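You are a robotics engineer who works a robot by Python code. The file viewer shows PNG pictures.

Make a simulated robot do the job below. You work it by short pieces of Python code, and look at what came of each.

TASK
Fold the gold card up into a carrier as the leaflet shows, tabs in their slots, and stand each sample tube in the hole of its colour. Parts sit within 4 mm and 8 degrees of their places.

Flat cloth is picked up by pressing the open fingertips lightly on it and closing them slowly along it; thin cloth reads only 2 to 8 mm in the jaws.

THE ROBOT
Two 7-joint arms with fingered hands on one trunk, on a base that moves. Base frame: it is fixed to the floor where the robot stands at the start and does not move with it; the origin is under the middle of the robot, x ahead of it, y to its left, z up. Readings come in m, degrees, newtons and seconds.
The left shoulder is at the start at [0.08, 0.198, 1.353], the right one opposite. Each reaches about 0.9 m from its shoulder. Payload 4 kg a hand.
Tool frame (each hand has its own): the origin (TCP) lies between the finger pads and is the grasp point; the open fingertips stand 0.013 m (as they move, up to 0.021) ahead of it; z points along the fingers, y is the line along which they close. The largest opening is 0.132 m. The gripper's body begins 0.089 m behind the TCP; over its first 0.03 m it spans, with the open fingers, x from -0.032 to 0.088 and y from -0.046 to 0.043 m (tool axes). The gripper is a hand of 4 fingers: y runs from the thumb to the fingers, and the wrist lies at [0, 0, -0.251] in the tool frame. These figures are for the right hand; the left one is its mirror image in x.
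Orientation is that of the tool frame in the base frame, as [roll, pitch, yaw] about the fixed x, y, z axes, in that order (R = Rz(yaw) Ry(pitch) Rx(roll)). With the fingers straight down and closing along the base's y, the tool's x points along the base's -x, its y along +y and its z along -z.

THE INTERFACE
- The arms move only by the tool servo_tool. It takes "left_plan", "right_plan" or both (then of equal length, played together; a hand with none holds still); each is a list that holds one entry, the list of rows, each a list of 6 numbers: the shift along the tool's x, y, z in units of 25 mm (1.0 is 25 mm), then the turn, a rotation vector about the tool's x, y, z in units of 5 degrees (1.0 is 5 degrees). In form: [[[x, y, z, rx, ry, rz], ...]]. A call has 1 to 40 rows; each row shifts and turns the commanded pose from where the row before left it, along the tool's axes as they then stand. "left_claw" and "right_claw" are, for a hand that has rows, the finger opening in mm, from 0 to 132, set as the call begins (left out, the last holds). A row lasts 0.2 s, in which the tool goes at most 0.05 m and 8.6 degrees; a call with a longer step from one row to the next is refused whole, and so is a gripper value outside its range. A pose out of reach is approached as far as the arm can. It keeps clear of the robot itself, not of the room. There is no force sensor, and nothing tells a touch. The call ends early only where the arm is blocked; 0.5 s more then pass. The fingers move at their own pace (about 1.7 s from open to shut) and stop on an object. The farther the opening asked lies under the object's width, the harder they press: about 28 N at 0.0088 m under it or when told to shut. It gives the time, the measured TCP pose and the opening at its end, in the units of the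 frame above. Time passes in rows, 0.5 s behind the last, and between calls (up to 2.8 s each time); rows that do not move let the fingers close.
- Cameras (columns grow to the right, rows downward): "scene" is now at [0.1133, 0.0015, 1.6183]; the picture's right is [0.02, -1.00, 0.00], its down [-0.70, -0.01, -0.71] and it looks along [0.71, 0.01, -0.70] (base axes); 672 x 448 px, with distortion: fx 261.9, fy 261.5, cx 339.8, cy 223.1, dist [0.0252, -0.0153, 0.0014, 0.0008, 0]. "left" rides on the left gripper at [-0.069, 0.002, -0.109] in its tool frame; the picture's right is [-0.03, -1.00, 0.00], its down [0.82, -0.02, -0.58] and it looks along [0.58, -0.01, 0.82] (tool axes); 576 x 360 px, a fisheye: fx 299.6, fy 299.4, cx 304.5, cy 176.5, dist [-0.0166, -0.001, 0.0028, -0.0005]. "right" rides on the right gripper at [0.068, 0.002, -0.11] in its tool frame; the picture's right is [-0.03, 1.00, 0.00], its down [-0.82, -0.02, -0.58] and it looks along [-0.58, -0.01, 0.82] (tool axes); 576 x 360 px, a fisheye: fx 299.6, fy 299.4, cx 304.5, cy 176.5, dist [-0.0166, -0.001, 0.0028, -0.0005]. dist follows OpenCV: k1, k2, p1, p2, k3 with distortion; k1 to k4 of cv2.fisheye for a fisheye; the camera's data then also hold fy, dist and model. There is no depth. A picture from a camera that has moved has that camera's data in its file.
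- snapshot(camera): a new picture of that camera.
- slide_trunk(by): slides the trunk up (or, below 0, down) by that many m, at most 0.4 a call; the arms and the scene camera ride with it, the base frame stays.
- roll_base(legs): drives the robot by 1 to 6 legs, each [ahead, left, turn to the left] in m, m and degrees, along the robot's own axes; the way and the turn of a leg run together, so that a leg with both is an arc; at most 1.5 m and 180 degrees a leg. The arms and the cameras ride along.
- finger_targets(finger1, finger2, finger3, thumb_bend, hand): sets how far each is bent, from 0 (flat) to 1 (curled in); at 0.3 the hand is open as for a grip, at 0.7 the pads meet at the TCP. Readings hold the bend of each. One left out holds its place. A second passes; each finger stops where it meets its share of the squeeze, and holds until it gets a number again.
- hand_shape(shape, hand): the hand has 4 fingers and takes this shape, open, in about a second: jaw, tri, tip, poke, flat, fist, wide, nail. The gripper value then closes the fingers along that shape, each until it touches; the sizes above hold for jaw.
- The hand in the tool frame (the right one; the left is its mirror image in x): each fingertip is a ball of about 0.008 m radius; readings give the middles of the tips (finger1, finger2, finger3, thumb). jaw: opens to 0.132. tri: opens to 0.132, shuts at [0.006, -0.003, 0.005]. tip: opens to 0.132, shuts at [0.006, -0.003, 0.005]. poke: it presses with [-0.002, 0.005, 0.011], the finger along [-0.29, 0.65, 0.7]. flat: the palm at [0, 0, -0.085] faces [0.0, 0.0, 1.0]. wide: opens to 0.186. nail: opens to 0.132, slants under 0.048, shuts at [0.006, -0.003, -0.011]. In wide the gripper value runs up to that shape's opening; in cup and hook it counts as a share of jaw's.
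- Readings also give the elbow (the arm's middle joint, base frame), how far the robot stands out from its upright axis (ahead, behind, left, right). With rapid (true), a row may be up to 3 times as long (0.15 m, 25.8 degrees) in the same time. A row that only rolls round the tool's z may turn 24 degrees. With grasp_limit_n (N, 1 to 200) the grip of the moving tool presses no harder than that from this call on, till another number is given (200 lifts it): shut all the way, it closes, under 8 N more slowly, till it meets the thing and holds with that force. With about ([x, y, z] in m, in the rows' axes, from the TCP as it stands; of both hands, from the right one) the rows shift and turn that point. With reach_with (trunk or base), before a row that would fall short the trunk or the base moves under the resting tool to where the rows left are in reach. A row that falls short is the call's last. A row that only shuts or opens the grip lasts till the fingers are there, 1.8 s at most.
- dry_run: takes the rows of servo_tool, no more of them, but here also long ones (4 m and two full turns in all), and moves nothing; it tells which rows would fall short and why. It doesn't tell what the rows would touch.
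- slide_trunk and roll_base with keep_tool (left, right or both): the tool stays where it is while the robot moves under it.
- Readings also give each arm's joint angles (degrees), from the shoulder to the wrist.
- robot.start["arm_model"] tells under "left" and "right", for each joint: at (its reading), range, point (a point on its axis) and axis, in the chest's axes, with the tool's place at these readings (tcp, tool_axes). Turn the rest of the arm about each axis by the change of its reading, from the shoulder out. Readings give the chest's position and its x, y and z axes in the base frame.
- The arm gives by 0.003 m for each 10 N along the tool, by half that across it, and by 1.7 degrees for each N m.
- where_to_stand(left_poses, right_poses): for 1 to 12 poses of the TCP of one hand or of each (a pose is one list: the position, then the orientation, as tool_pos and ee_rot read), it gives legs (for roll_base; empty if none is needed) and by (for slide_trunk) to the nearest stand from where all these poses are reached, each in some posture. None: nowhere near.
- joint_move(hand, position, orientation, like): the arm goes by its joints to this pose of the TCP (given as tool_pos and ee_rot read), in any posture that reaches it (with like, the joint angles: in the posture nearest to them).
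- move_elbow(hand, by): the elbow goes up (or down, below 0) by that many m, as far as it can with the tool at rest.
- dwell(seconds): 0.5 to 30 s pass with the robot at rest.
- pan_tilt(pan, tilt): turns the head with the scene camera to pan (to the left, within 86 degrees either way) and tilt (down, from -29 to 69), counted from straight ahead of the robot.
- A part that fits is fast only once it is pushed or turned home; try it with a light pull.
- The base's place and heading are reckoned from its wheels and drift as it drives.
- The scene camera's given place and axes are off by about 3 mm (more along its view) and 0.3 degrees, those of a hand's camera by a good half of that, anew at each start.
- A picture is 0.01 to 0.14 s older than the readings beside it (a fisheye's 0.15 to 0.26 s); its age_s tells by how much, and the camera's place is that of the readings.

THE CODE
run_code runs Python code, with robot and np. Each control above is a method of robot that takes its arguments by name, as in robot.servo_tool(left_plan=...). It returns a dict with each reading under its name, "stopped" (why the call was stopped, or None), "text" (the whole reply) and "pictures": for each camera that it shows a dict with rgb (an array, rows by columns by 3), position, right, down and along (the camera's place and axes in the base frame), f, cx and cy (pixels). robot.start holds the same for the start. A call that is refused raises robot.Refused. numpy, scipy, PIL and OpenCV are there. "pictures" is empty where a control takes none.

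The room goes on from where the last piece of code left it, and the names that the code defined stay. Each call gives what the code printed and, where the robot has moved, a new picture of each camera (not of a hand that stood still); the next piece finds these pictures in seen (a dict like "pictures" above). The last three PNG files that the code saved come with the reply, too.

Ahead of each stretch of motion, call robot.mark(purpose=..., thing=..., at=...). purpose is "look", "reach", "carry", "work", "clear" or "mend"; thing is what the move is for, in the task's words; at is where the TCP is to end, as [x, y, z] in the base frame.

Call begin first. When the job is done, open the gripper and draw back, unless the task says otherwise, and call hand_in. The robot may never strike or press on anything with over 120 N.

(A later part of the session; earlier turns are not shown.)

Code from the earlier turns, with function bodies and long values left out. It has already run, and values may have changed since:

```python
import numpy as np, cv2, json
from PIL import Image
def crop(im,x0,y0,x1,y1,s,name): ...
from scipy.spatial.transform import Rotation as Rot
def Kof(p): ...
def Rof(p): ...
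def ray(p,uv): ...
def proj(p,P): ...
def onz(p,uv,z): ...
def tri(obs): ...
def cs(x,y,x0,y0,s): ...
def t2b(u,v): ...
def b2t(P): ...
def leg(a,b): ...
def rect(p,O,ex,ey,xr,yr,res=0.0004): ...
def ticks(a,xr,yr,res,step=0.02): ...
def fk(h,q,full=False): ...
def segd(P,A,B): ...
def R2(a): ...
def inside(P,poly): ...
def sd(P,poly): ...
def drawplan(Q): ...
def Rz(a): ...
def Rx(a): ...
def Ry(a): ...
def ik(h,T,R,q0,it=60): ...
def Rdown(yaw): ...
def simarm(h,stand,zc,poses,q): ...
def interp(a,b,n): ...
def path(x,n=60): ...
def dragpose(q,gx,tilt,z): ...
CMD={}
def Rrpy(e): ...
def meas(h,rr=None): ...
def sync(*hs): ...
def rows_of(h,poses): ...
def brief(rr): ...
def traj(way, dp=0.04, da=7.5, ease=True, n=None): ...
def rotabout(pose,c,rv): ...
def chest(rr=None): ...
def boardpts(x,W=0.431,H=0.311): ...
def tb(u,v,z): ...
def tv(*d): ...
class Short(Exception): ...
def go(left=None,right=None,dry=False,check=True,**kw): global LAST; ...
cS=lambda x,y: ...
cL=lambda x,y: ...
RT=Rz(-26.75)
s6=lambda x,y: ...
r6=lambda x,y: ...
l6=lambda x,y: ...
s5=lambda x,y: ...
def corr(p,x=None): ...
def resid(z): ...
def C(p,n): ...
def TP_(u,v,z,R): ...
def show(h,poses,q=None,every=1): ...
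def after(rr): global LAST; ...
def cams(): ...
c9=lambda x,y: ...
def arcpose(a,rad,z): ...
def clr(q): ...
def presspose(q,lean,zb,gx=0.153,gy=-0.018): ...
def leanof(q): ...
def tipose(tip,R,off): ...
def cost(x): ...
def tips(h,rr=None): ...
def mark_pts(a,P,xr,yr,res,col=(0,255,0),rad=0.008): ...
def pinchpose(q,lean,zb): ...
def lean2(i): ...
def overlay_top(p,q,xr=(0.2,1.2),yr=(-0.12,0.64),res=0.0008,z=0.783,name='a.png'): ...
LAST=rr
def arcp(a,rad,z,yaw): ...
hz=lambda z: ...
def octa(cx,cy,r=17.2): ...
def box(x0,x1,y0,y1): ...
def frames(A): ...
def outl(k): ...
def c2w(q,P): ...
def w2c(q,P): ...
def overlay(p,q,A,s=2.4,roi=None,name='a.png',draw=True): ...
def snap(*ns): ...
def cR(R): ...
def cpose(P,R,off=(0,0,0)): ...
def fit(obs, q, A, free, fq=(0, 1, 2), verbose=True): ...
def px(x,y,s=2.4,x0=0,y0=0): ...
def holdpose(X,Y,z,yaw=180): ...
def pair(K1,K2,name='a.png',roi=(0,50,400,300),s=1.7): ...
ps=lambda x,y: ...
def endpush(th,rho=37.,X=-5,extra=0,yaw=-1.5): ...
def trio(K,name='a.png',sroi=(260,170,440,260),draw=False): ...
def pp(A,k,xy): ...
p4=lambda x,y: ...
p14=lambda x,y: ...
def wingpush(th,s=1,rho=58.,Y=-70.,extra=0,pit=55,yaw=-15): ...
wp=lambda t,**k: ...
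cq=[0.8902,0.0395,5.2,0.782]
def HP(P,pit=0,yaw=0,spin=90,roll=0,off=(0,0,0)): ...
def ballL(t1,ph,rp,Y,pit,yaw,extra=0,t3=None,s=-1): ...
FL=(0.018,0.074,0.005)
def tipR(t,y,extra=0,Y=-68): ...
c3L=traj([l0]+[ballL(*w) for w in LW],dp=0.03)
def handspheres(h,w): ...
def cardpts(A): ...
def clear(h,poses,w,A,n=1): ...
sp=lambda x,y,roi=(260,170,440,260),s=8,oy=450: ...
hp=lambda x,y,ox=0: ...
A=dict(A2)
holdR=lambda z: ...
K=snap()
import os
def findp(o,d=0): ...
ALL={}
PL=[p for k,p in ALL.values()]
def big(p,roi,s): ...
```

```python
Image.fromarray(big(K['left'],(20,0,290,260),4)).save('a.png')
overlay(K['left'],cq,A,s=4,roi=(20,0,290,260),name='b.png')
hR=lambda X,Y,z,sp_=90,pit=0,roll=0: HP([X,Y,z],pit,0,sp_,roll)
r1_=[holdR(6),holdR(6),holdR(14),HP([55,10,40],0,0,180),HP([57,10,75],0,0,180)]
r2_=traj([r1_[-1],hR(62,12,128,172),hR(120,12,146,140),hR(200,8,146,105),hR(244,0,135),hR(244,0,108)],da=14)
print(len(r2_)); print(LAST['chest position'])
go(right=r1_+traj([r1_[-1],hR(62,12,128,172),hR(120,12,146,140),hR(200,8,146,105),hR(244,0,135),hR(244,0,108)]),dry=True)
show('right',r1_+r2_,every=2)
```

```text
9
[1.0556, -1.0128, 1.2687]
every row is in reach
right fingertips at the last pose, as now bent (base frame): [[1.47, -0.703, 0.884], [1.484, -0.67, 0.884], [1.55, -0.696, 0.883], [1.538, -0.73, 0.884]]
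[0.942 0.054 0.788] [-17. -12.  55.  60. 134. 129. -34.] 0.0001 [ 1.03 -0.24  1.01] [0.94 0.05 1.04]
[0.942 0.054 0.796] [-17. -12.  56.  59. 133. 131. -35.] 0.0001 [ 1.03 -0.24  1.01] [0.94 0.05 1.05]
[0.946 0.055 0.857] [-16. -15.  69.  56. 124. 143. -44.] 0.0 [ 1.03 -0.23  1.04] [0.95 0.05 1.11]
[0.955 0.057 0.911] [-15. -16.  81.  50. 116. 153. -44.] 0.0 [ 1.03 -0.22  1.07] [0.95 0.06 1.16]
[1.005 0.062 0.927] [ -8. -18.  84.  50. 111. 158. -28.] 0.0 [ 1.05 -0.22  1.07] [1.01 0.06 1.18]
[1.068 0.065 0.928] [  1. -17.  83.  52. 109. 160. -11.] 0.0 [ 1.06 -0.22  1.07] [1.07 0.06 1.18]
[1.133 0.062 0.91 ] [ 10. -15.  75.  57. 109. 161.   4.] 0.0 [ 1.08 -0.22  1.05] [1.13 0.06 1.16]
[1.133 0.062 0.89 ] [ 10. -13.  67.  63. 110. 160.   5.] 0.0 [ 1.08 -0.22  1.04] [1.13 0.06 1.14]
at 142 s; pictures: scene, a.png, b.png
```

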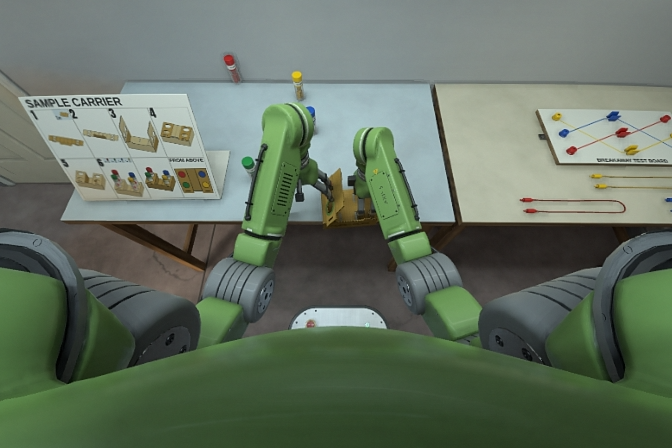

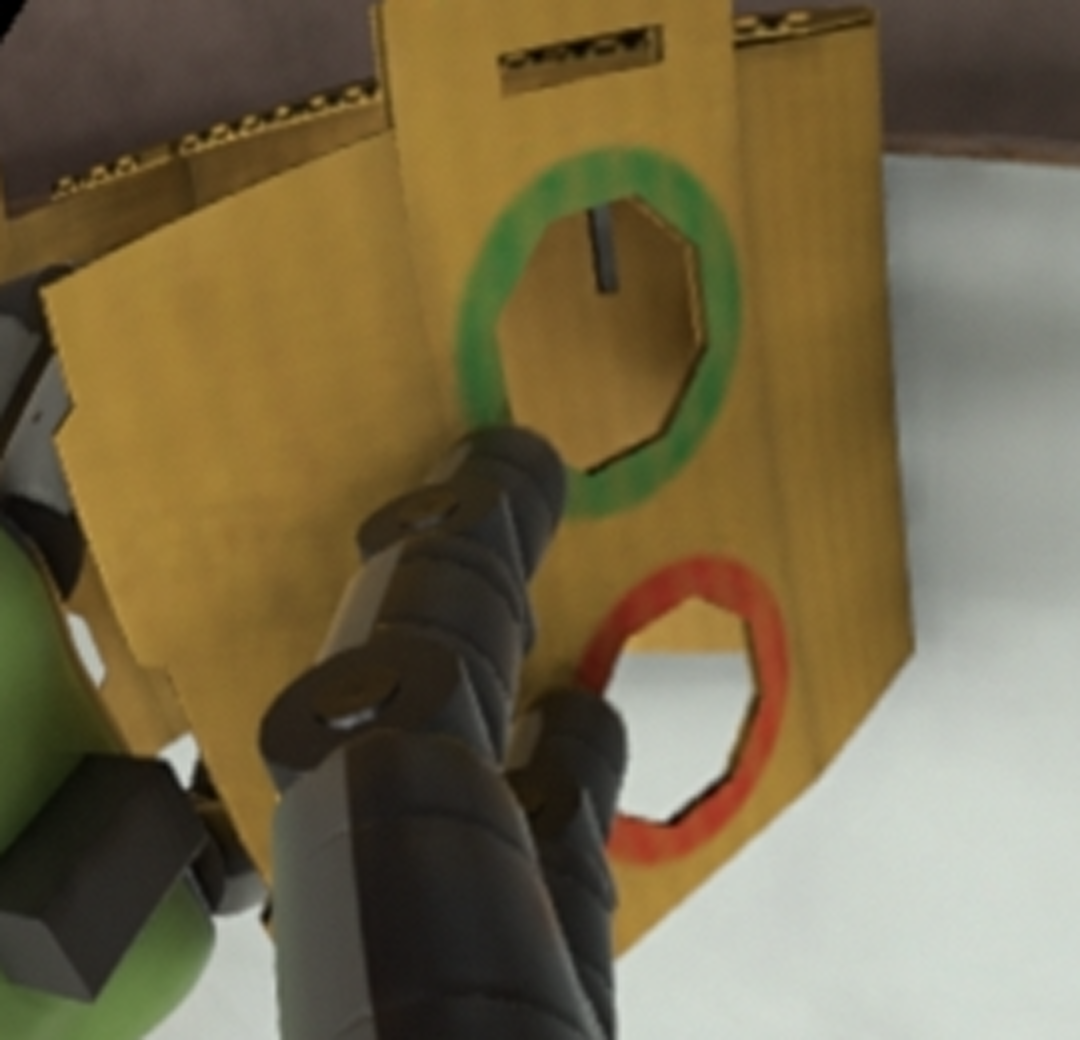

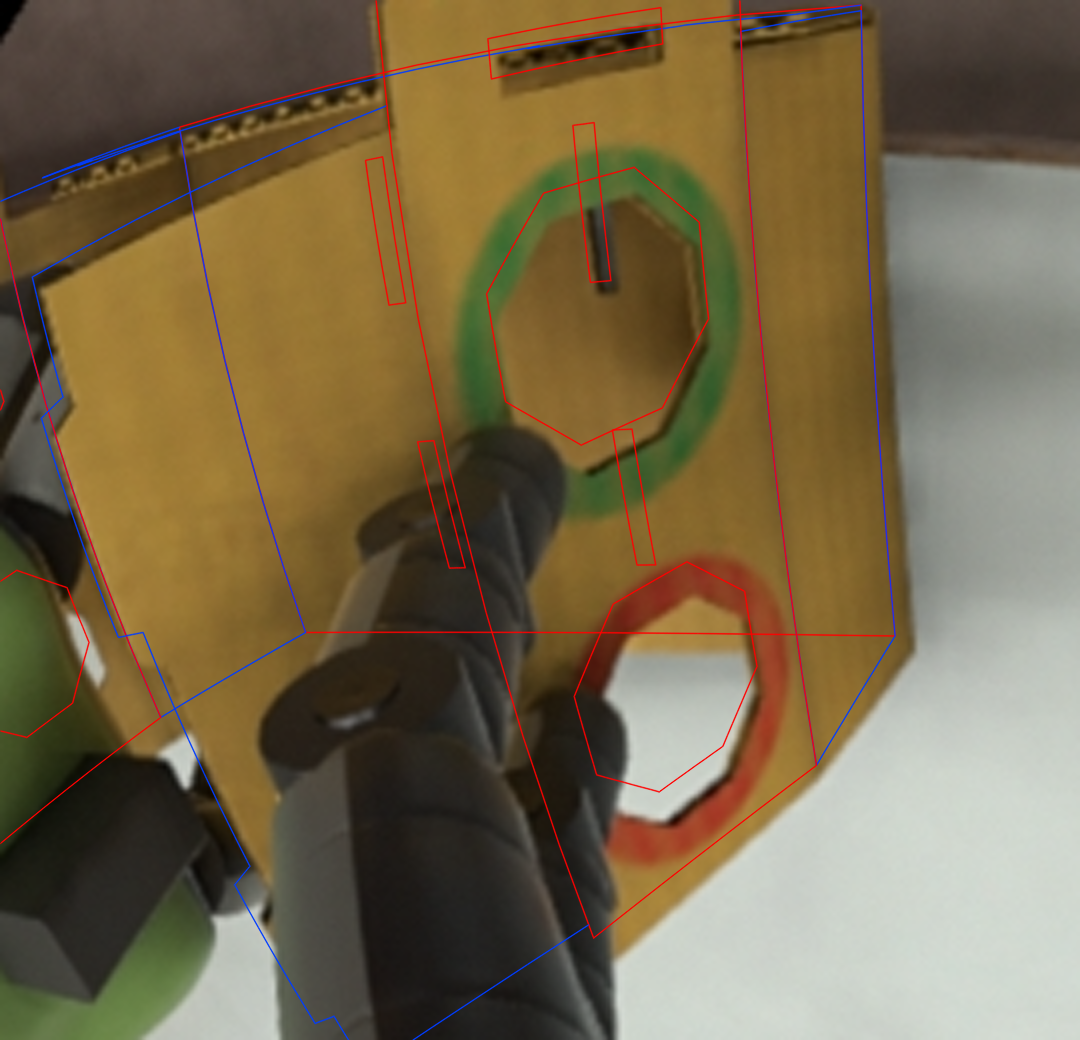

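```python
zp=lambda x,y,roi=(20,0),s=4:np.array([roi[0]+(x+.5)/s-.5,roi[1]+(y+.5)/s-.5])
L_=K['left']
obs=[(L_,'l1',(0,63.5,-1),zp(914,652)),(L_,'l1',(0,-62.5,-1),zp(874,24)),(L_,'l1',(44.3,63.5,-1),zp(818,778)),(L_,'l1',(44.3,-62.5,-1),zp(737,47)),(L_,'l3',(0,-62.5,-1),zp(393,130)),(L_,'l3',(43.5,-58,-1),zp(43,288)),
(L_,'l2',(13.5,-67.5,-1),zp(662,25)),(L_,'l2',(13.5,-62.5,-1),zp(663,62)),(L_,'l2',(39.5,-67.5,-1),zp(498,52)),(L_,'l2',(39.5,-62.5,-1),zp(503,97)),(L_,'base',(-24,-15.5),zp(608,293)),(L_,'l2',(26.7,-29.5,-1),zp(602,333)),(L_,'l2',(26.7,29.5,-1),zp(672,708))]
q2,A2=fit(obs,cq,A,['l1','l2','l3'],fq=(0,1,2))
q2,A2=fit(obs,cq,A,['l1','l2','l3'],fq=(0,1,2,3))
T,R=meas('left');print(w2c(cq,T+np.array(LAST['left_fingertips'])@R.T).round(1))
```

```text
[0.8885 0.0418 5.0536 0.782 ] {'e': 89.0, 'r1': 55.3, 'r2': 10.6, 'r3': -12.2, 'l1': 104.0, 'l2': 14.9, 'l3': 3.1} res [[-1.9, -1.3], [0.5, 0.0], [-0.9, -0.9], [0.5, 0.4], [0.7, -0.9], [-0.5, 3.7], [-0.0, 0.2], [0.2, 0.1], [-0.7, 1.5], [-1.0, 0.4], [0.2, -0.1], [1.9, -2.0], [0.9, -3.1]]
[0.8878 0.0413 4.9799 0.7841] {'e': 89.0, 'r1': 55.3, 'r2': 10.6, 'r3': -12.2, 'l1': 104.3, 'l2': 13.5, 'l3': -3.0} res [[-1.6, -0.2], [1.0, -0.3], [-1.0, 0.6], [0.3, 0.2], [0.5, -1.1], [-0.1, 5.1], [-0.1, -0.2], [0.1, -0.2], [-0.8, 1.1], [-1.2, 0.1], [-0.0, 0.2], [1.9, -1.3], [1.1, -1.3]]
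[[ -50.1  -16.3   95.3]
 [ -49.9   19.6   94.9]
 [-196.1   17.9   96.4]
 [-197.1  -17.7   96.1]]
at 142 s; pictures: none, as the robot has not moved
```

```python
A.update(l1=104,l2=15,l3=3)
bl=lambda t1,ph,rp,extra=0: ballL(t1,ph,rp,18,0,0,extra=extra,t3=0)
l1_=[bl(103.5,22,53),bl(102.5,32,52),bl(101,39,51)]
r1_=[holdR(6),holdR(6),holdR(8),holdR(18),HP([56,10,45],0,0,180),HP([59,10,80],0,0,180)]
r2_=traj([r1_[-1],hR(64,12,130,176),hR(120,12,148,145),hR(200,8,148,108),hR(244,0,138),hR(244,0,108)],da=14)
Ax=dict(A,l1=104,l2=37)
clear('right',r1_,56,Ax,2); clear('right',r2_,np.clip(56+15.6*np.arange(1,len(r2_)+1),0,132),Ax,2)
for p in l1_+[bl(96,54,49.7),bl(91,69,48.3),bl(90,80,47),bl(90,90,45.5)]: print(w2c(cq,p[0]+p[1]@np.array(FL)).round(1),end=' ')
print([round(np.degrees(Rot.from_matrix(a[1].T@b[1]).magnitude()),1) for a,b in zip([r1_[-1]]+r2_,r2_)],[round(np.linalg.norm(a[0]-b[0]),3) for a,b in zip([r1_[-1]]+r2_,r2_)])
```

```text
0:f1.0/base -8,f2.0/base -8 | 1:f1.0/base -8,f2.0/base -8 | 2:f1.0/base -6,f2.0/base -6 | 3:cam/r3 2,th.0/r1 3 | 4:f2.9/l3 13,f3.10/l3 14 | 5:f2.5/l3 17,f3.5/l3 18
0:f2.3/l3 19,f3.2/l3 23 | 1:f2.0/l3 29,f3.0/l3 41 | 2:th.0/r3 19,f2.0/l3 41 | 3:th.0/r3 15,f3.0/r3 26 | 4:f3.0/r3 31,f1.0/r3 44 | 5:f1.0/r3 33,f2.0/r3 49 | 6:f1.0/r3 20,f2.0/r3 30 | 7:f1.0/r3 6,f2.0/r3 8 | 8:f1.0/r3 10,f2.0/r3 10 | 9:f1.3/r3 13,f2.3/r3 13
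[-43.2  18.   91.5] [-37.4  18.   86.6] [-35.3  18.   83.2] [-33.8  18.   76.7] [-33.9  18.   69.3] [-32.3  18.   61.3] [-31.5  18.   53.3] [np.float64(1.4), np.float64(4.0), np.float64(12.7), np.float64(12.7), np.float64(12.7), np.float64(12.7), np.float64(12.7), np.float64(12.7), np.float64(8.5), np.float64(0.0)] [np.float64(0.018), np.float64(0.033), np.float64(0.024), np.float64(0.024), np.float64(0.026), np.float64(0.027), np.float64(0.027), np.float64(0.031), np.float64(0.027), np.float64(0.018)]
at 142 s; pictures: none, as the robot has not moved
```

```python
robot.mark(purpose='work',thing='left deck of the gold card',at=list(map(float,bl(90,90,45.5)[0])))
go(left=l1_,right=r1_)
XY=[(61,11,104),(66,12,128),(84,12,143),(108,12,149),(135,11,151),(162,10,151),(190,8,150),(217,5,149),(240,2,144),(251,0,131),(252,0,116),(250,0,108)]
spn=[178,171,163,154.6,146.2,137.8,129.4,121,112.6,104.2,95.8,90]
r2_=[hR(*p,s) for p,s in zip(XY,spn)]
l2_=[l1_[-1],bl(100,42,50.7),bl(98,48,50.2),bl(96,54,49.7),bl(93.5,61,49),bl(91,69,48.3)]
clear('right',r2_,np.clip(56+15.6*np.arange(1,len(r2_)+1),0,132),Ax,1)
K=snap(); A.update(l1=101,l2=39,l3=0); trio(K,'b.png',draw=True)
```

```text
t 144.2 stopped None
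  left pos [ 1.1802 -0.5738  0.8692] err mm [-2.3 -1.6 -1. ] deg [-0.  -0.   0.2] w 0.1315 q [-17.2, -20.7, 69.1, 65.9, 116.8, 151.6, 49.1]
  right pos [ 1.3414 -0.6234  0.861 ] err mm [-1.3  1.3 -1. ] deg [0.1 0.2 0.4] w 0.0554 q [-16.2, -15.7, 69.0, 57.5, 123.5, 143.6, -45.7]
NOTE ["left joints allow a turn about the tool's z of: [230.0, -130.0]", "right joints allow a turn about the tool's z of: [230.0, -140.0]"]
0:f2.1/l3 19 | 1:f2.0/l3 24 | 2:th.0/r3 27 | 3:th.0/r3 16 | 4:f3.0/r3 29 | 5:f1.0/r3 26 | 6:f1.0/r3 16 | 7:f2.0/r3 13 | 8:f2.0/r3 13 | 9:f2.0/r3 17 | 10:f2.1/r3 19 | 11:f1.2/r3 19
at 144 s; pictures: scene, right, left, b.png
```

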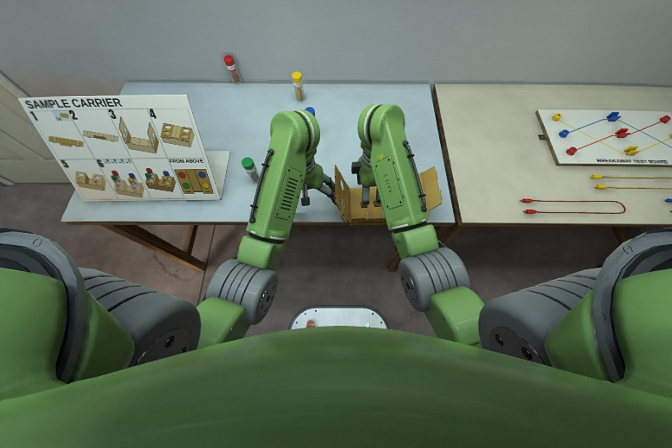

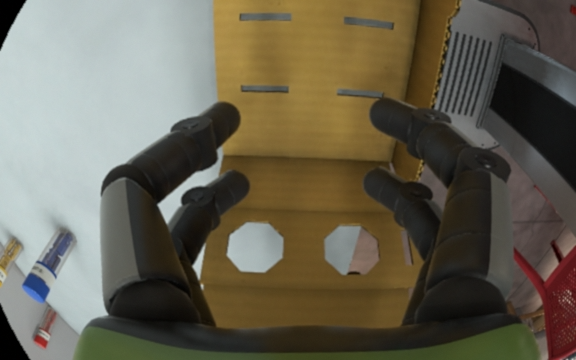

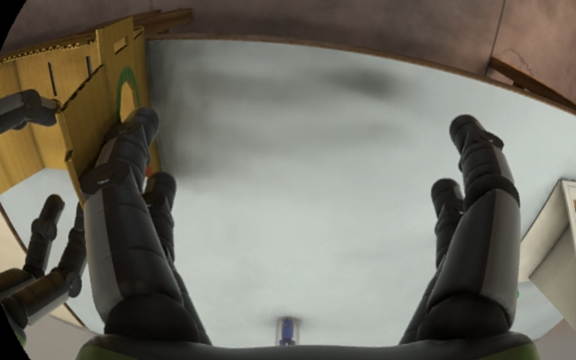

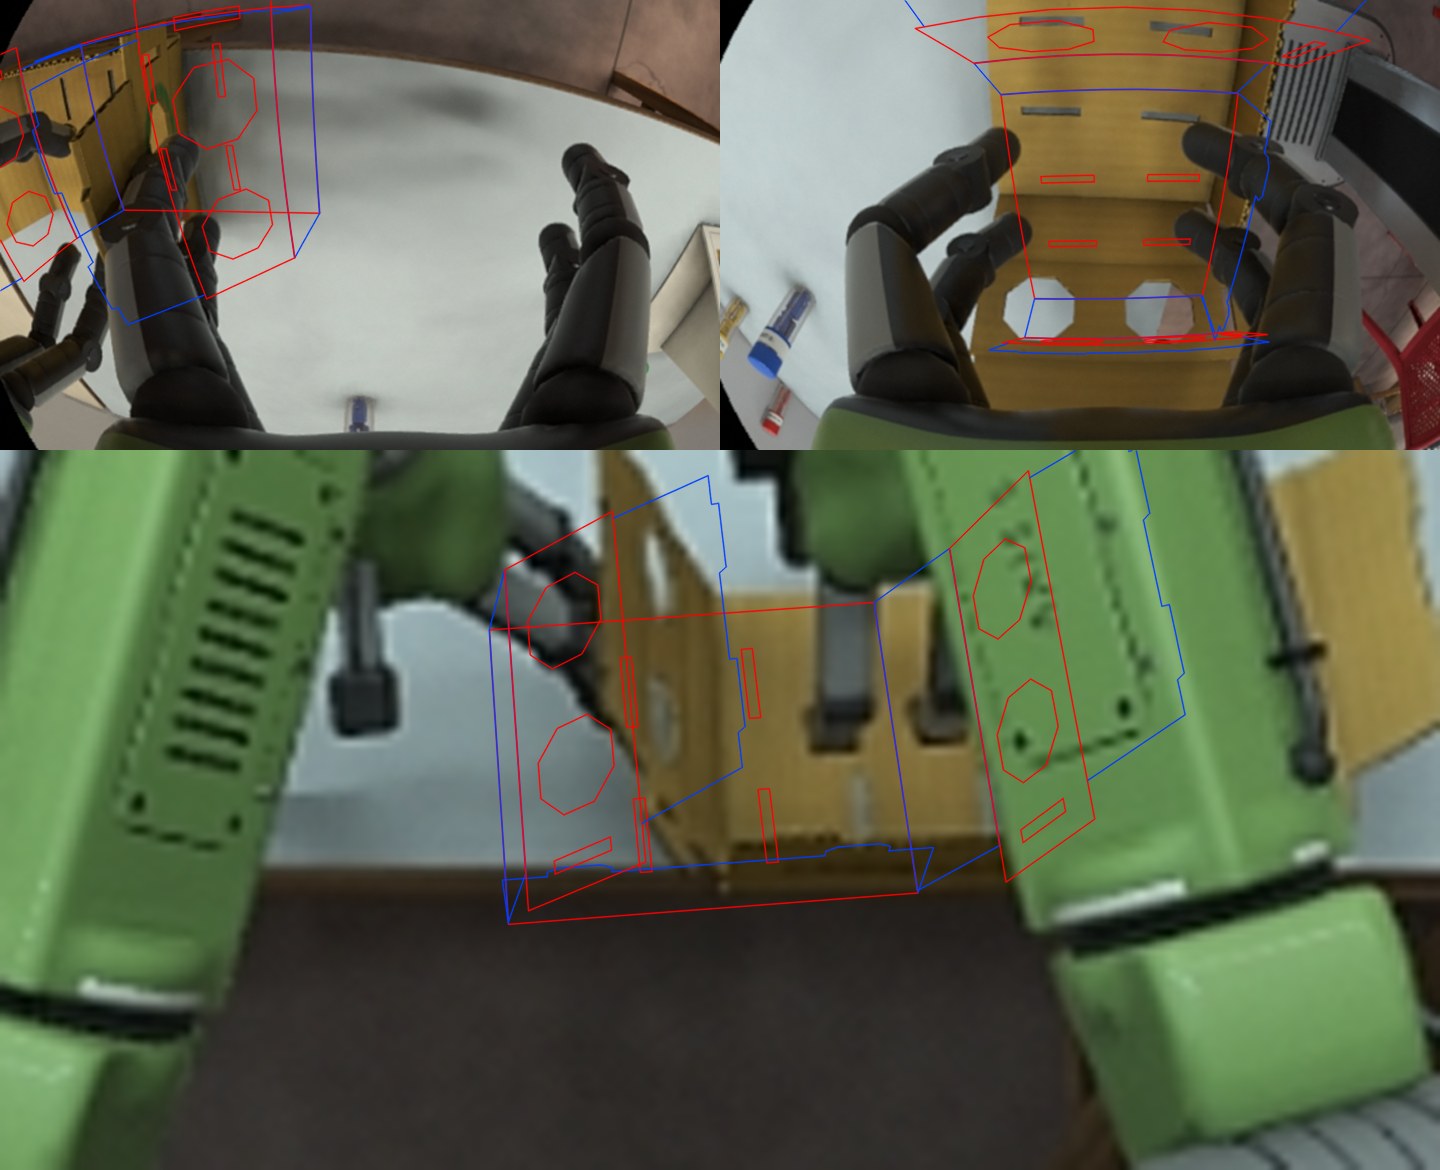

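```python
R_=K['right'];S_=K['scene'];L_=K['left']
obs=[(R_,'base',(24,31),hp(1051,20,720)),(R_,'base',(24,-31),hp(1181,29,720)),(R_,'base',(-24,31),hp(1051,111,720)),(R_,'base',(-24,-31),hp(1171,117,720)),(R_,'base',(-77,63.5),hp(998,194,720)),(R_,'base',(-77,-63.5),hp(1212,203,720)),
(R_,'l2',(26.7,29.5),hp(1039,309,720)),(R_,'l2',(26.7,-29.5),hp(1160,312,720)),(R_,'l2',(53.7,63.5),hp(970,355,720)),(S_,'base',(-77,-63.5),sp(727,890)),(S_,'l2',(26.7,-29.5),sp(663,720)),(S_,'r3',(43.5,-58),sp(1440,722))]
cq_old=list(cq)
q2,A2=fit(obs,[0.97,0.045,1,0.782],dict(A,l1=62,l2=10,l3=0),['l1','l2'],fq=(0,1,2))
cq=list(map(float,q2));A=A2
trio(K,'b.png',draw=True,sroi=(300,150,480,240))
for h in('left','right'):
    T,R=meas(h);print(w2c(cq,T+np.array(LAST[h+'_fingertips'])@R.T).round(1))
```

```text
[0.9771 0.0514 0.8662 0.782 ] {'e': 89.0, 'r1': 55.3, 'r2': 10.6, 'r3': -12.2, 'l1': 69.2, 'l2': -1.1, 'l3': 0.0} res [[1.6, 1.1], [-2.1, 0.7], [0.4, -0.5], [-2.9, -0.0], [1.0, -1.0], [-4.7, -0.2], [3.1, -0.9], [-0.5, 0.1], [0.7, -1.4], [-0.0, -0.9], [-0.4, 0.1], [0.2, -0.9]]
[[-121.7  -33.8   82.1]
 [-125.1    3.1   81.4]
 [-272.2   -9.7   82.4]
 [-270.7  -45.3   82.2]]
[[ -9.4 -29.1  73.2]
 [-45.8 -32.   74.2]
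 [-51.5  38.6  73.4]
 [-16.1  42.   73.3]]
at 144 s; pictures: b.png
```

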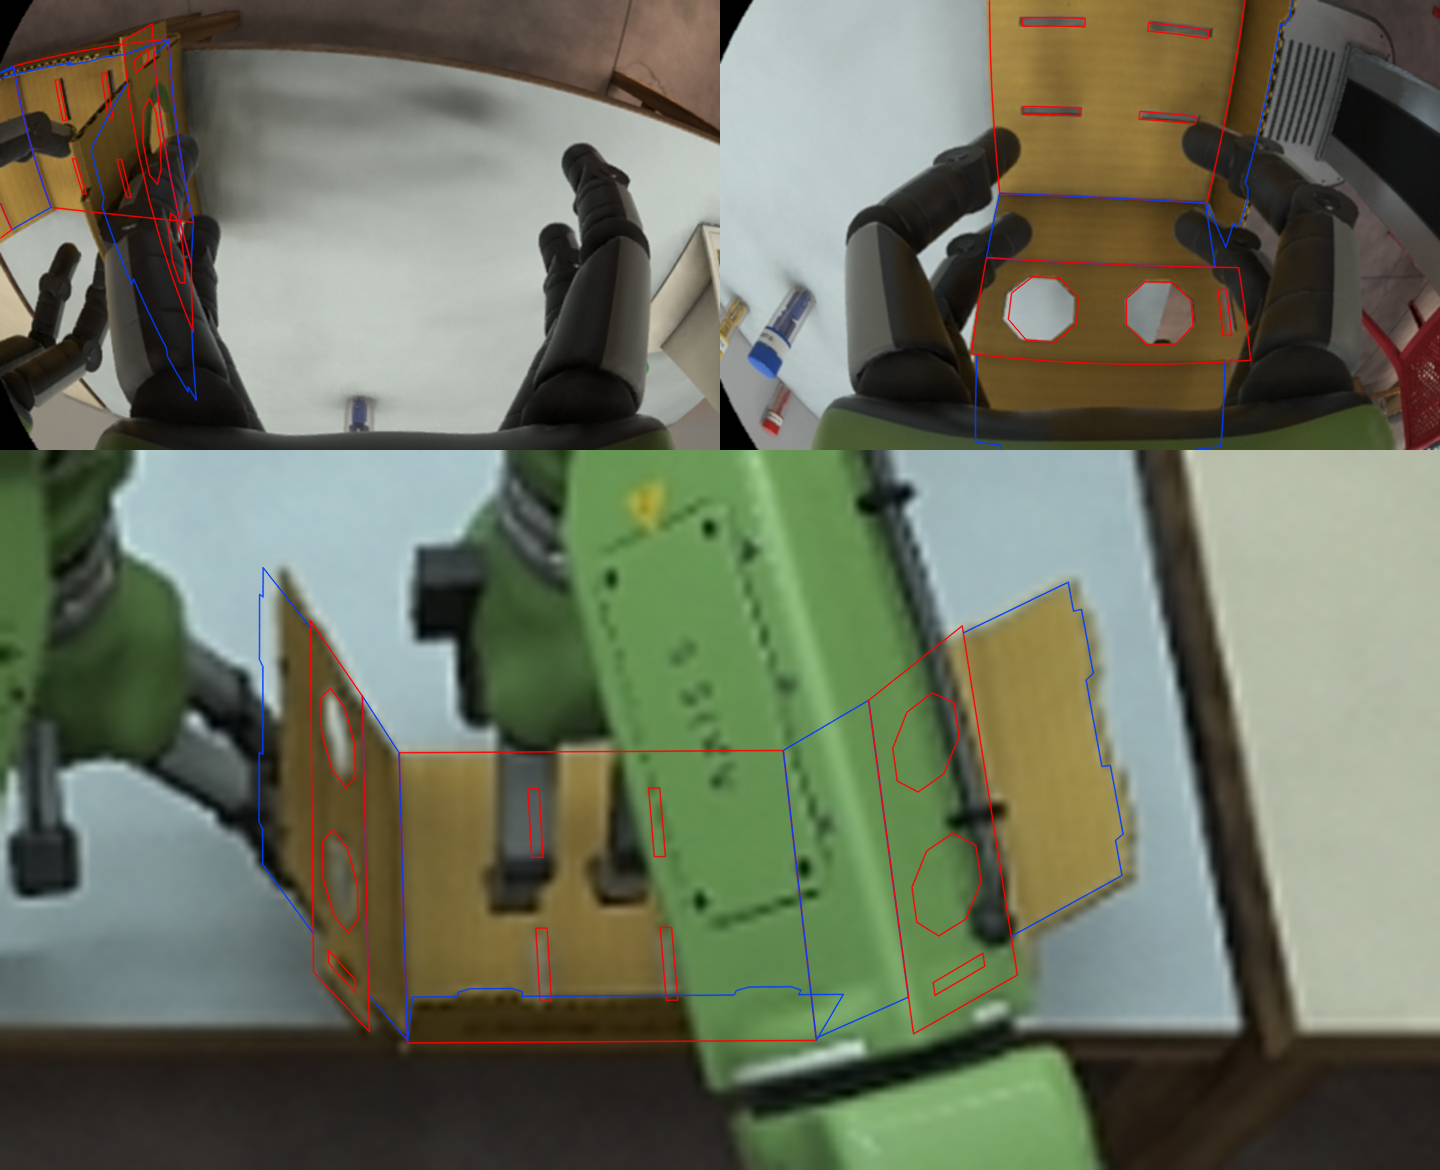

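```python
holdR=lambda z,X=54.5: HP([X,10,z],0,0,180)
rr_=traj([CMD['right'],HP([10,8,74],0,0,180),HP([46,10,52],0,0,180),holdR(27,53)],dp=0.035)+[holdR(15),holdR(9,55.5),holdR(6,56.5)]
print([w2c(cq,p[0]).round(0).tolist() for p in rr_]); clear('right',rr_,56,A,1)
robot.mark(purpose='mend',thing='base of the gold card (hold it again after it slid)',at=list(map(float,rr_[-1][0])))
go(right=rr_)
K=snap(); trio(K,'b.png',draw=True,sroi=(300,150,480,240))
for h in('left','right'):
    T,R=meas(h);print(w2c(cq,T+np.array(LAST[h+'_fingertips'])@R.T).round(1))
```

```text
[[-16.0, 5.0, 78.0], [11.0, 8.0, 74.0], [34.0, 9.0, 60.0], [49.0, 10.0, 40.0], [53.0, 10.0, 27.0], [55.0, 10.0, 15.0], [56.0, 10.0, 9.0], [56.0, 10.0, 6.0]]
0:f2.0/e 32 | 1:f1.0/e 34 | 2:f1.2/e 28 | 3:cam/r3 18 | 4:cam/r3 8 | 5:cam/r3 -1 | 6:cam/r3 -5 | 7:f2.0/base -8
t 146.2 stopped None
  left pos [ 1.1788 -0.5738  0.869 ] err mm [-3.7 -1.6 -1.2] deg [-0.  -0.   0.2] w 0.1315 q [-17.2, -20.7, 70.2, 65.0, 116.1, 152.4, 48.3]
  right pos [ 1.42   -0.6536  0.7967] err mm [-2.4  2.9  8.7] deg [-0.   0.2  0.4] w 0.0564 q [-4.2, -14.2, 57.7, 60.9, 132.0, 132.1, -45.1]
NOTE ["right joints allow a turn about the tool's z of: [230.0, -140.0]"]
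[[-122.9  -34.4   81.9]
 [-126.3    2.5   81.2]
 [-273.5  -10.3   82.2]
 [-272.   -45.9   82. ]]
[[ 71.5 -25.6   9.7]
 [ 34.7 -25.6   9.9]
 [ 35.4  47.1  10.5]
 [ 70.7  47.9   9. ]]
at 146 s; pictures: scene, right, b.png
```

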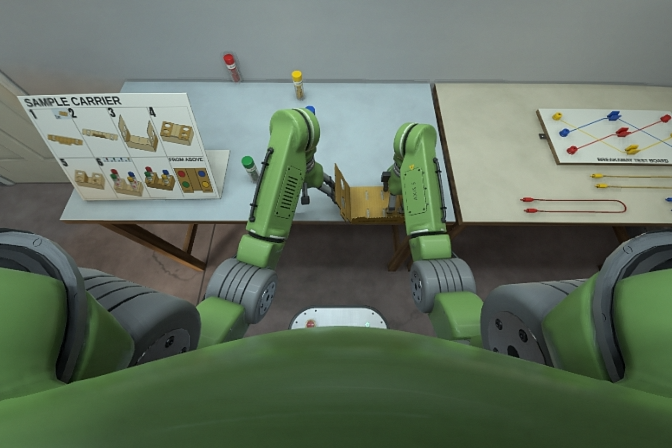

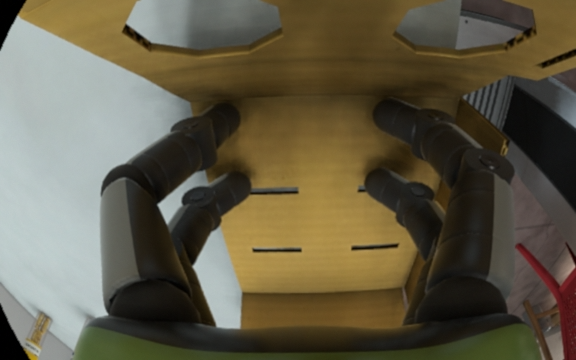

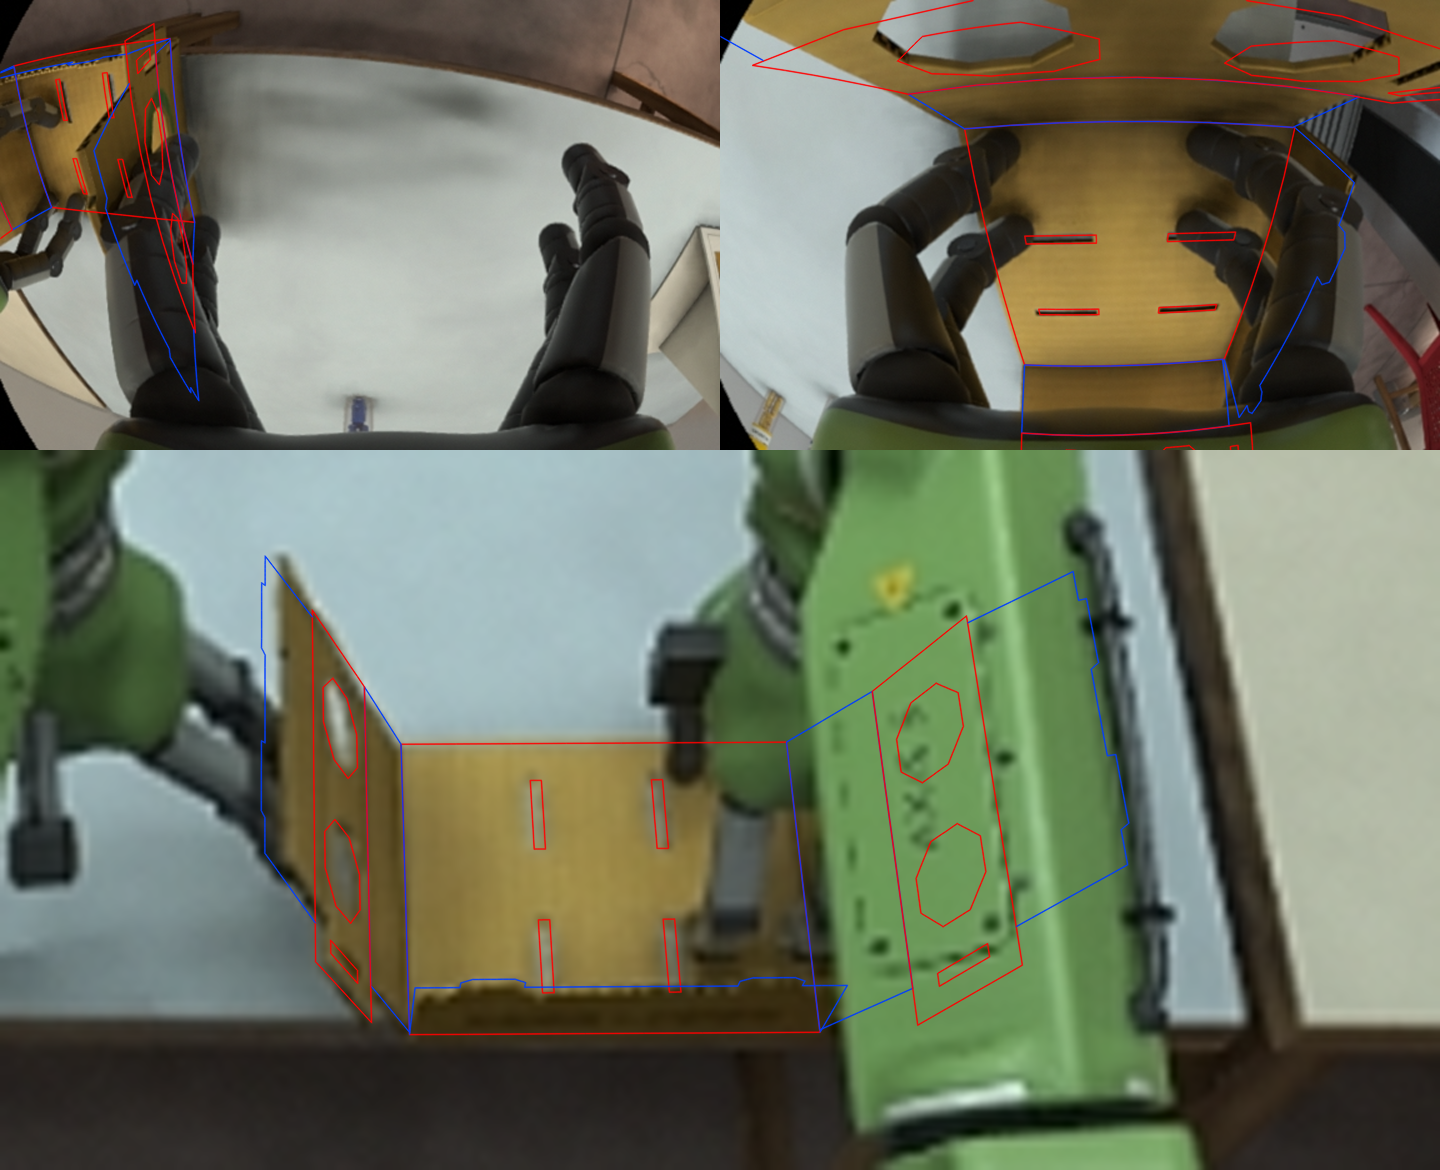

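```python
bL=lambda X,z,Y=18,roll=0: HP([X,Y,z],0,0,270,roll,off=FL)
def holdRr(roll,z=6,X=56.5): return HP([X+18,10,z-5],0,0,180,roll,off=(18/1000,0,0.005))
print(w2c(cq,holdRr(0)[0]),w2c(cq,holdRr(4)[0]),w2c(cq,holdRr(4)[0]-0.25*holdRr(4)[1][:,2]))
lw=[HP([-119,8,88],0,2.5,270,off=FL),HP([-104,15,97],0,1,270,off=FL),bL(-86,101),bL(-64,99.5),bL(-47,95),bL(-35,88.5),bL(-29,81),bL(-28,74),bL(-28,69)]
rw=[holdRr(0)]*5+[holdRr(1),holdRr(2.5),holdRr(4),holdRr(4)]
robot.mark(purpose='work',thing='left side wall and deck of the gold card',at=list(map(float,bL(-28,53)[0])))
go(left=lw,right=rw)
K=snap(); A.update(l1=97,l2=63,l3=0); trio(K,'b.png',draw=True,sroi=(300,150,480,240))
for h in('left','right'):
    T,R=meas(h);print(w2c(cq,T+np.array(LAST[h+'_fingertips'])@R.T).round(1))
```

```text
[56.5 10.   6. ] [56.8926 10.      7.2434] [ 74.3317  10.     256.6344]
t 148.4 stopped None
  left pos [ 1.2687 -0.5921  0.8706] err mm [-6.7  4.2 14.6] deg [-0.8 -3.  -0.3] w 0.1309 q [-26.2, -5.3, 58.1, 60.8, 123.8, 146.3, 58.6]
  right pos [ 1.4203 -0.6559  0.7975] err mm [-2.4  0.7  8.3] deg [-0.4 -0.7  0.6] w 0.056 q [-1.7, -14.1, 56.5, 61.4, 135.8, 131.1, -46.2]
NOTE ["left joints allow a turn about the tool's z of: [250.0, -120.0]", "right joints allow a turn about the tool's z of: [230.0, -130.0]"]
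Traceback (most recent call last):
  File "code101", line 7, in <module>
    go(left=lw,right=rw)
    ~~^^^^^^^^^^^^^^^^^^
  File "code19", line 21, in go
    if rr['stopped'] or np.linalg.norm(p-CMD[h][0])>0.012 or Rot.from_matrix(R@CMD[h][1].T).magnitude()>np.radians(6): raise Short(h+' did not arrive')
                                                                                                                       ^^^^^^^^^^^^^^^^^^^^^^^^^^^^^^^^
Short: left did not arrive
at 148 s; pictures: scene, left
```

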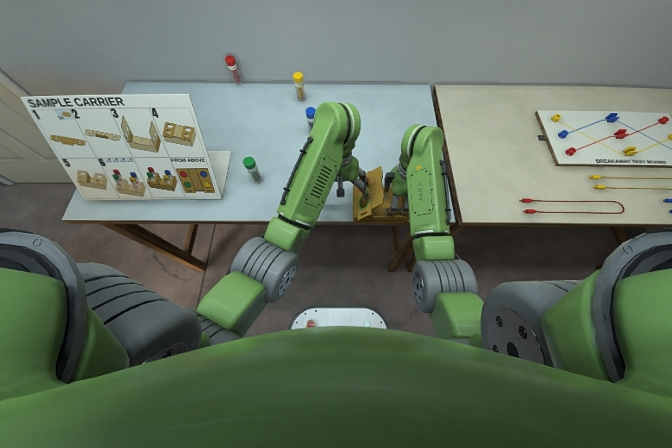

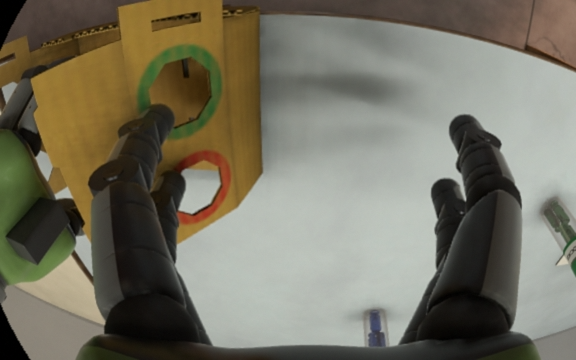

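```python
K=snap(); 
for h in('left','right'):
    T,R=meas(h);print(w2c(cq,T+np.array(LAST[h+'_fingertips'])@R.T).round(1))
print(LAST['left_fingertips'],LAST['left_bend'])
Image.fromarray(big(K['left'],(10,0,290,260),4)).save('a.png')
Image.fromarray(big(K['right'],(100,100,540,360),3.2)).save('b.png')
Image.fromarray(big(K['scene'],(330,140,450,240),11)).save('c.png')
```

```text
[[ -40.1  -18.1   85.2]
 [ -39.    18.4   85.4]
 [-183.    18.8   80. ]
 [-184.5  -16.8   79.4]]
[[ 72.3 -24.2   9.2]
 [ 36.4 -26.7  12. ]
 [ 35.3  46.1  11. ]
 [ 71.5  46.1   8.9]]
[[-0.0186, 0.0696, 0.007], [0.0179, 0.0705, 0.0072], [0.0175, -0.0736, 0.0048], [-0.0181, -0.0749, 0.005]] [0.33, 0.32, 0.3, 0.3]
at 148 s; pictures: a.png, b.png, c.png
```

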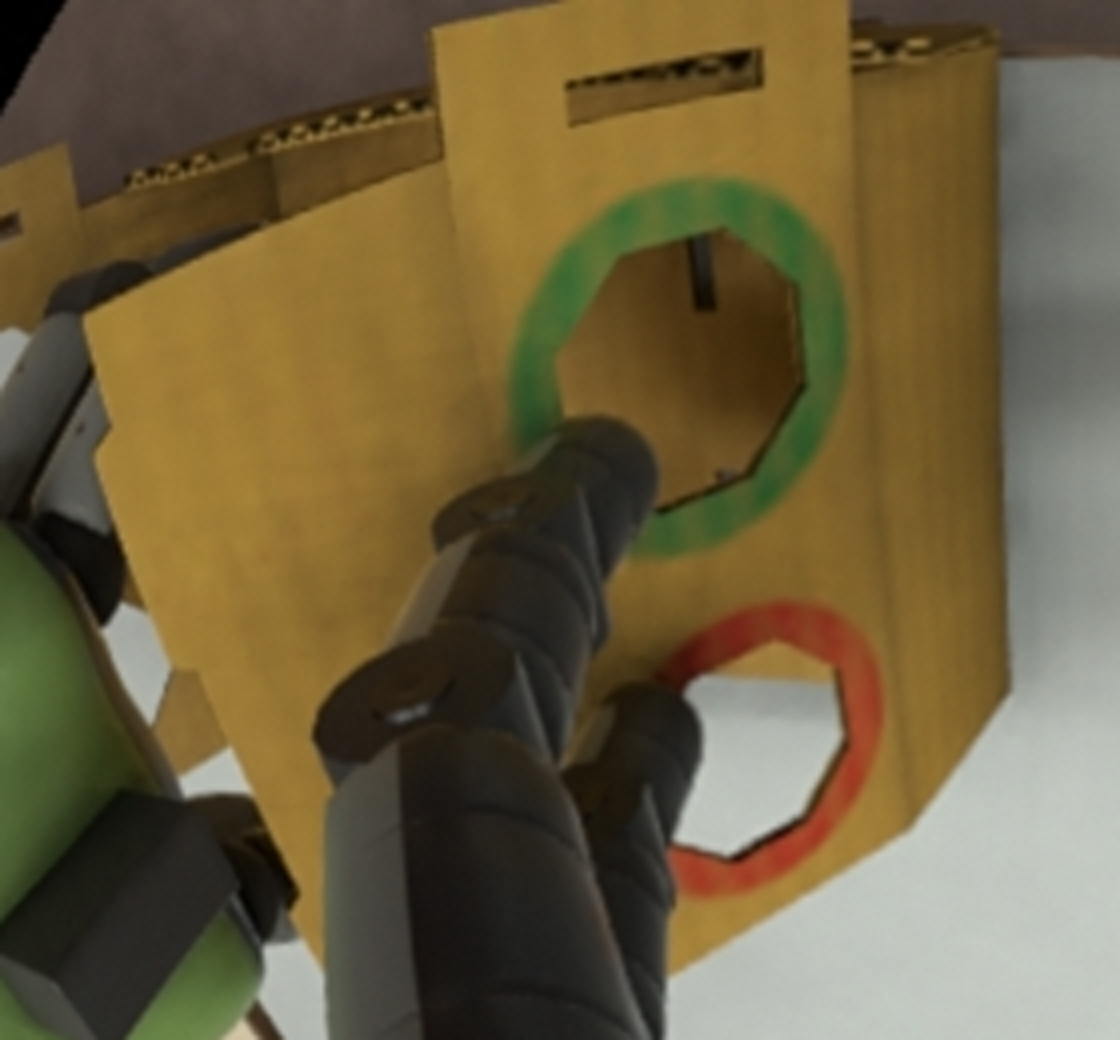

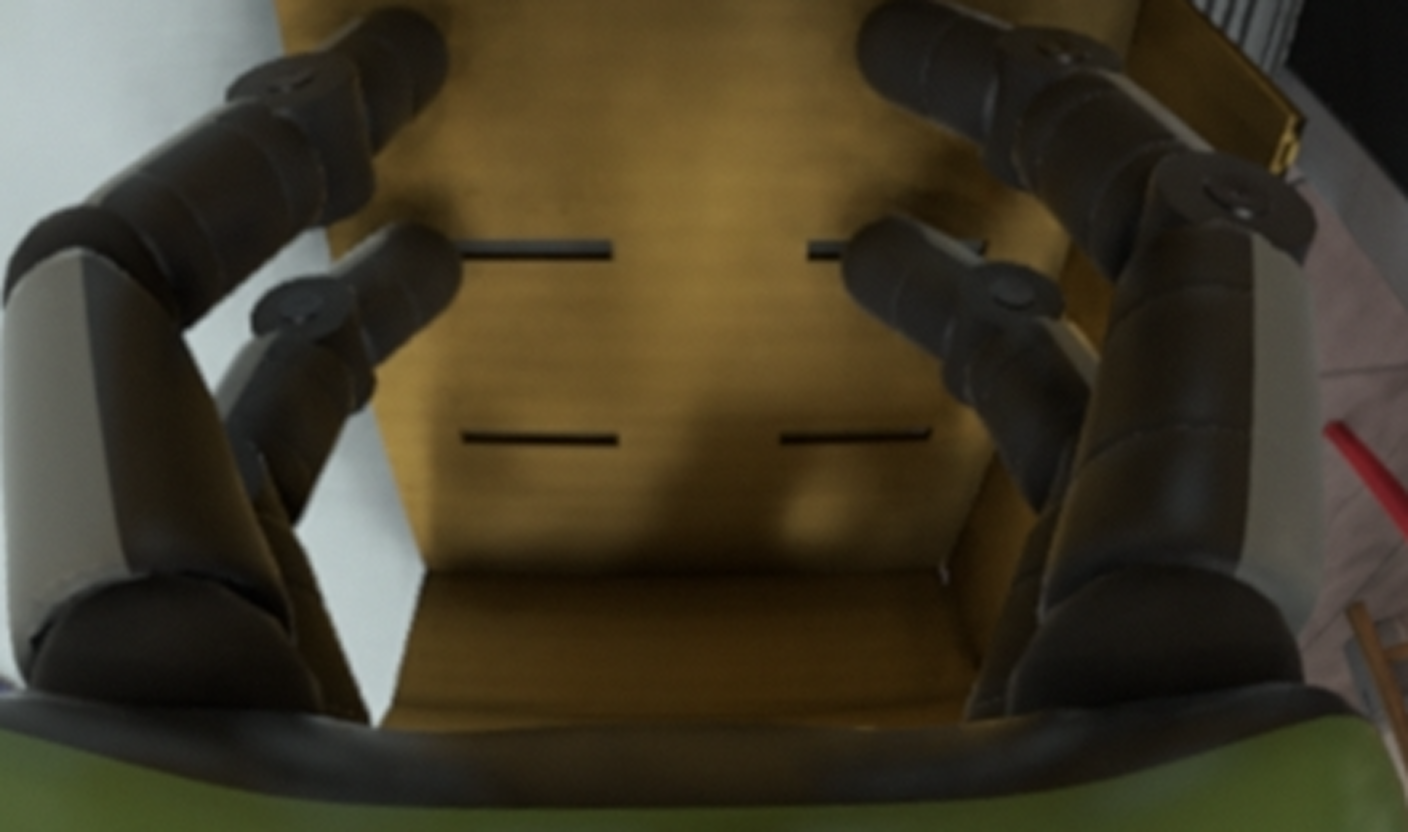

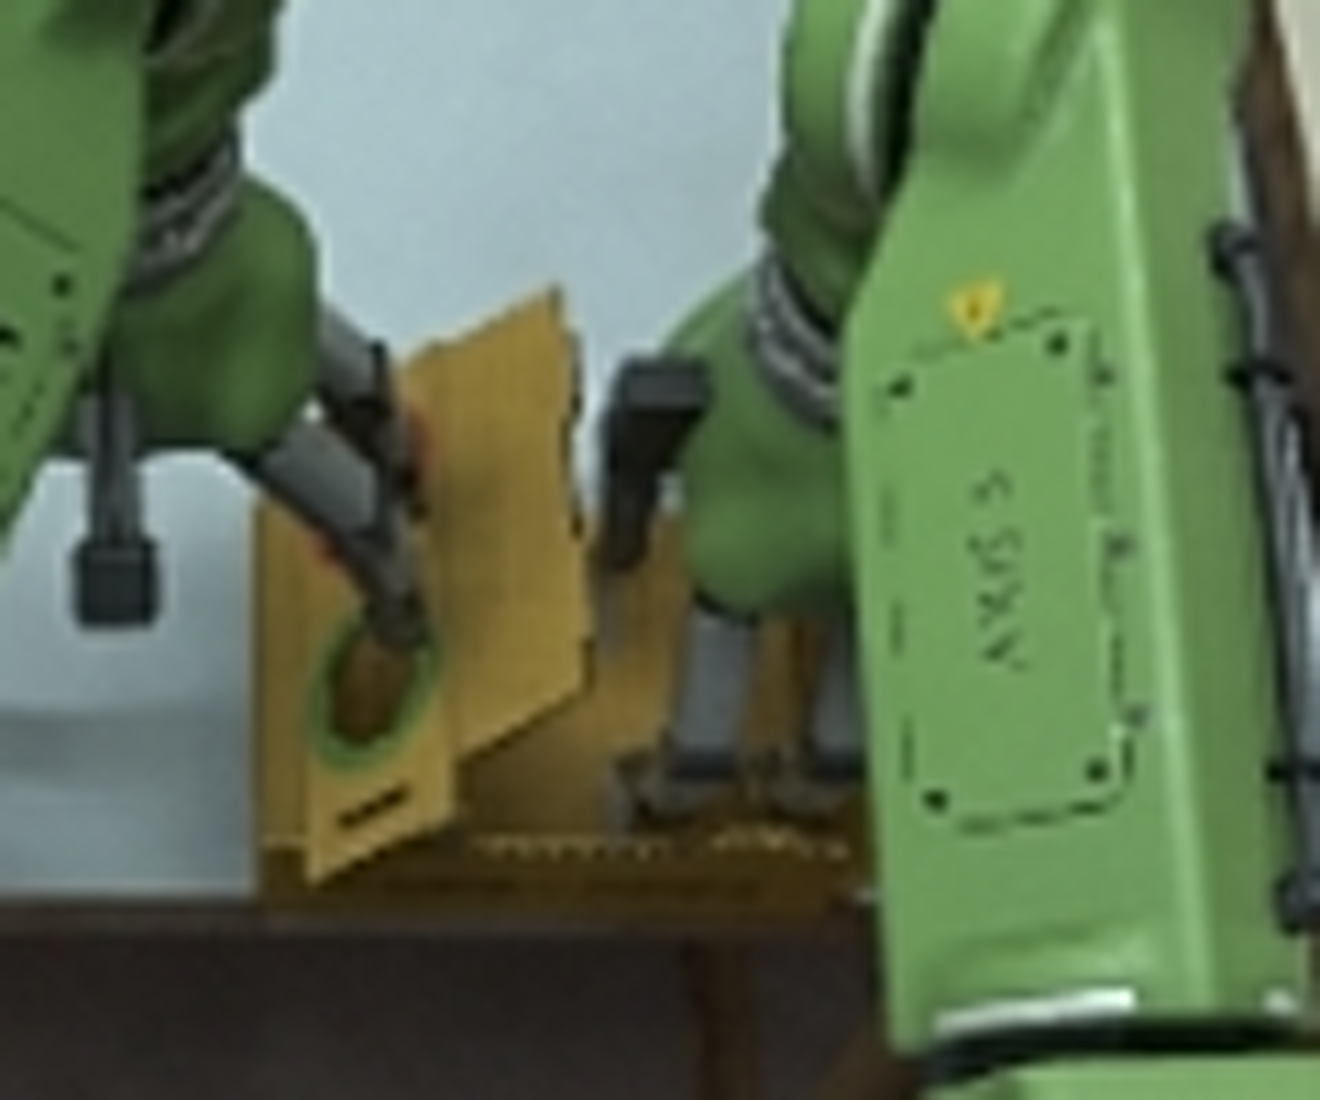

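```python
L_=K['left'];z2=lambda x,y:zp(x,y,(10,0))
obs=[(L_,'l1',(0,63.5,-1),z2(1012,690)),(L_,'l1',(0,-62.5,-1),z2(998,45)),(L_,'l1',(44.3,63.5,-1),z2(912,828)),(L_,'l1',(44.3,-62.5,-1),z2(853,68)),(L_,'l3',(0,-62.5,-1),z2(442,160)),(L_,'l2',(53.7,-77,-1),z2(432,30)),(L_,'l3',(43.5,-58,-1),z2(85,317)),
(L_,'l2',(13.5,-67.5,-1),z2(763,47)),(L_,'l2',(13.5,-62.5,-1),z2(763,88)),(L_,'l2',(39.5,-67.5,-1),z2(567,83)),(L_,'l2',(39.5,-62.5,-1),z2(570,127)),(L_,'base',(-24,-15.5),z2(707,310)),(L_,'l2',(26.7,-29.5,-1),z2(682,368)),(L_,'l2',(26.7,29.5,-1),z2(752,750))]
q2,A2=fit(obs,cq,dict(A,l1=105,l2=25),['l1','l2','l3'],fq=(0,1,2))
q3,A3=fit(obs,cq,dict(A,l1=105,l2=25),['l1','l2','l3'],fq=(0,1,2,3))
overlay(L_,q3,A3,s=4,roi=(10,0,290,260),name='a.png')
# close views of the tab's outline from stored pictures
a=big(PL[113],(20,60,110,110),14); b=big(PL[108],(460,100,576,210),9)
Image.fromarray(a).save('b.png');Image.fromarray(b).save('c.png')
```

```text
[ 0.9779  0.0565 -0.5766  0.782 ] {'e': 89.0, 'r1': 55.3, 'r2': 10.6, 'r3': -12.2, 'l1': 103.7, 'l2': 24.3, 'l3': 12.0} res [[-1.1, -0.4], [-0.2, -0.2], [-0.2, -0.7], [0.2, 1.4], [1.4, -0.5], [1.0, -0.5], [0.7, 0.4], [-0.8, 0.5], [-0.4, -0.0], [-1.1, 0.5], [-1.0, 0.1], [0.4, 0.9], [2.2, -1.0], [0.3, -2.3]]
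[ 0.9773  0.0563 -0.5838  0.7836] {'e': 89.0, 'r1': 55.3, 'r2': 10.6, 'r3': -12.2, 'l1': 103.9, 'l2': 22.9, 'l3': 17.1} res [[-0.7, 0.5], [0.2, -0.5], [-0.1, 0.5], [0.2, 1.1], [0.7, -0.3], [0.5, -1.0], [-0.0, -0.1], [-0.7, 0.2], [-0.4, -0.2], [-1.2, 0.3], [-1.1, 0.1], [0.2, 1.1], [2.3, -0.2], [0.7, -0.6]]
at 148 s; pictures: a.png, b.png, c.png
```

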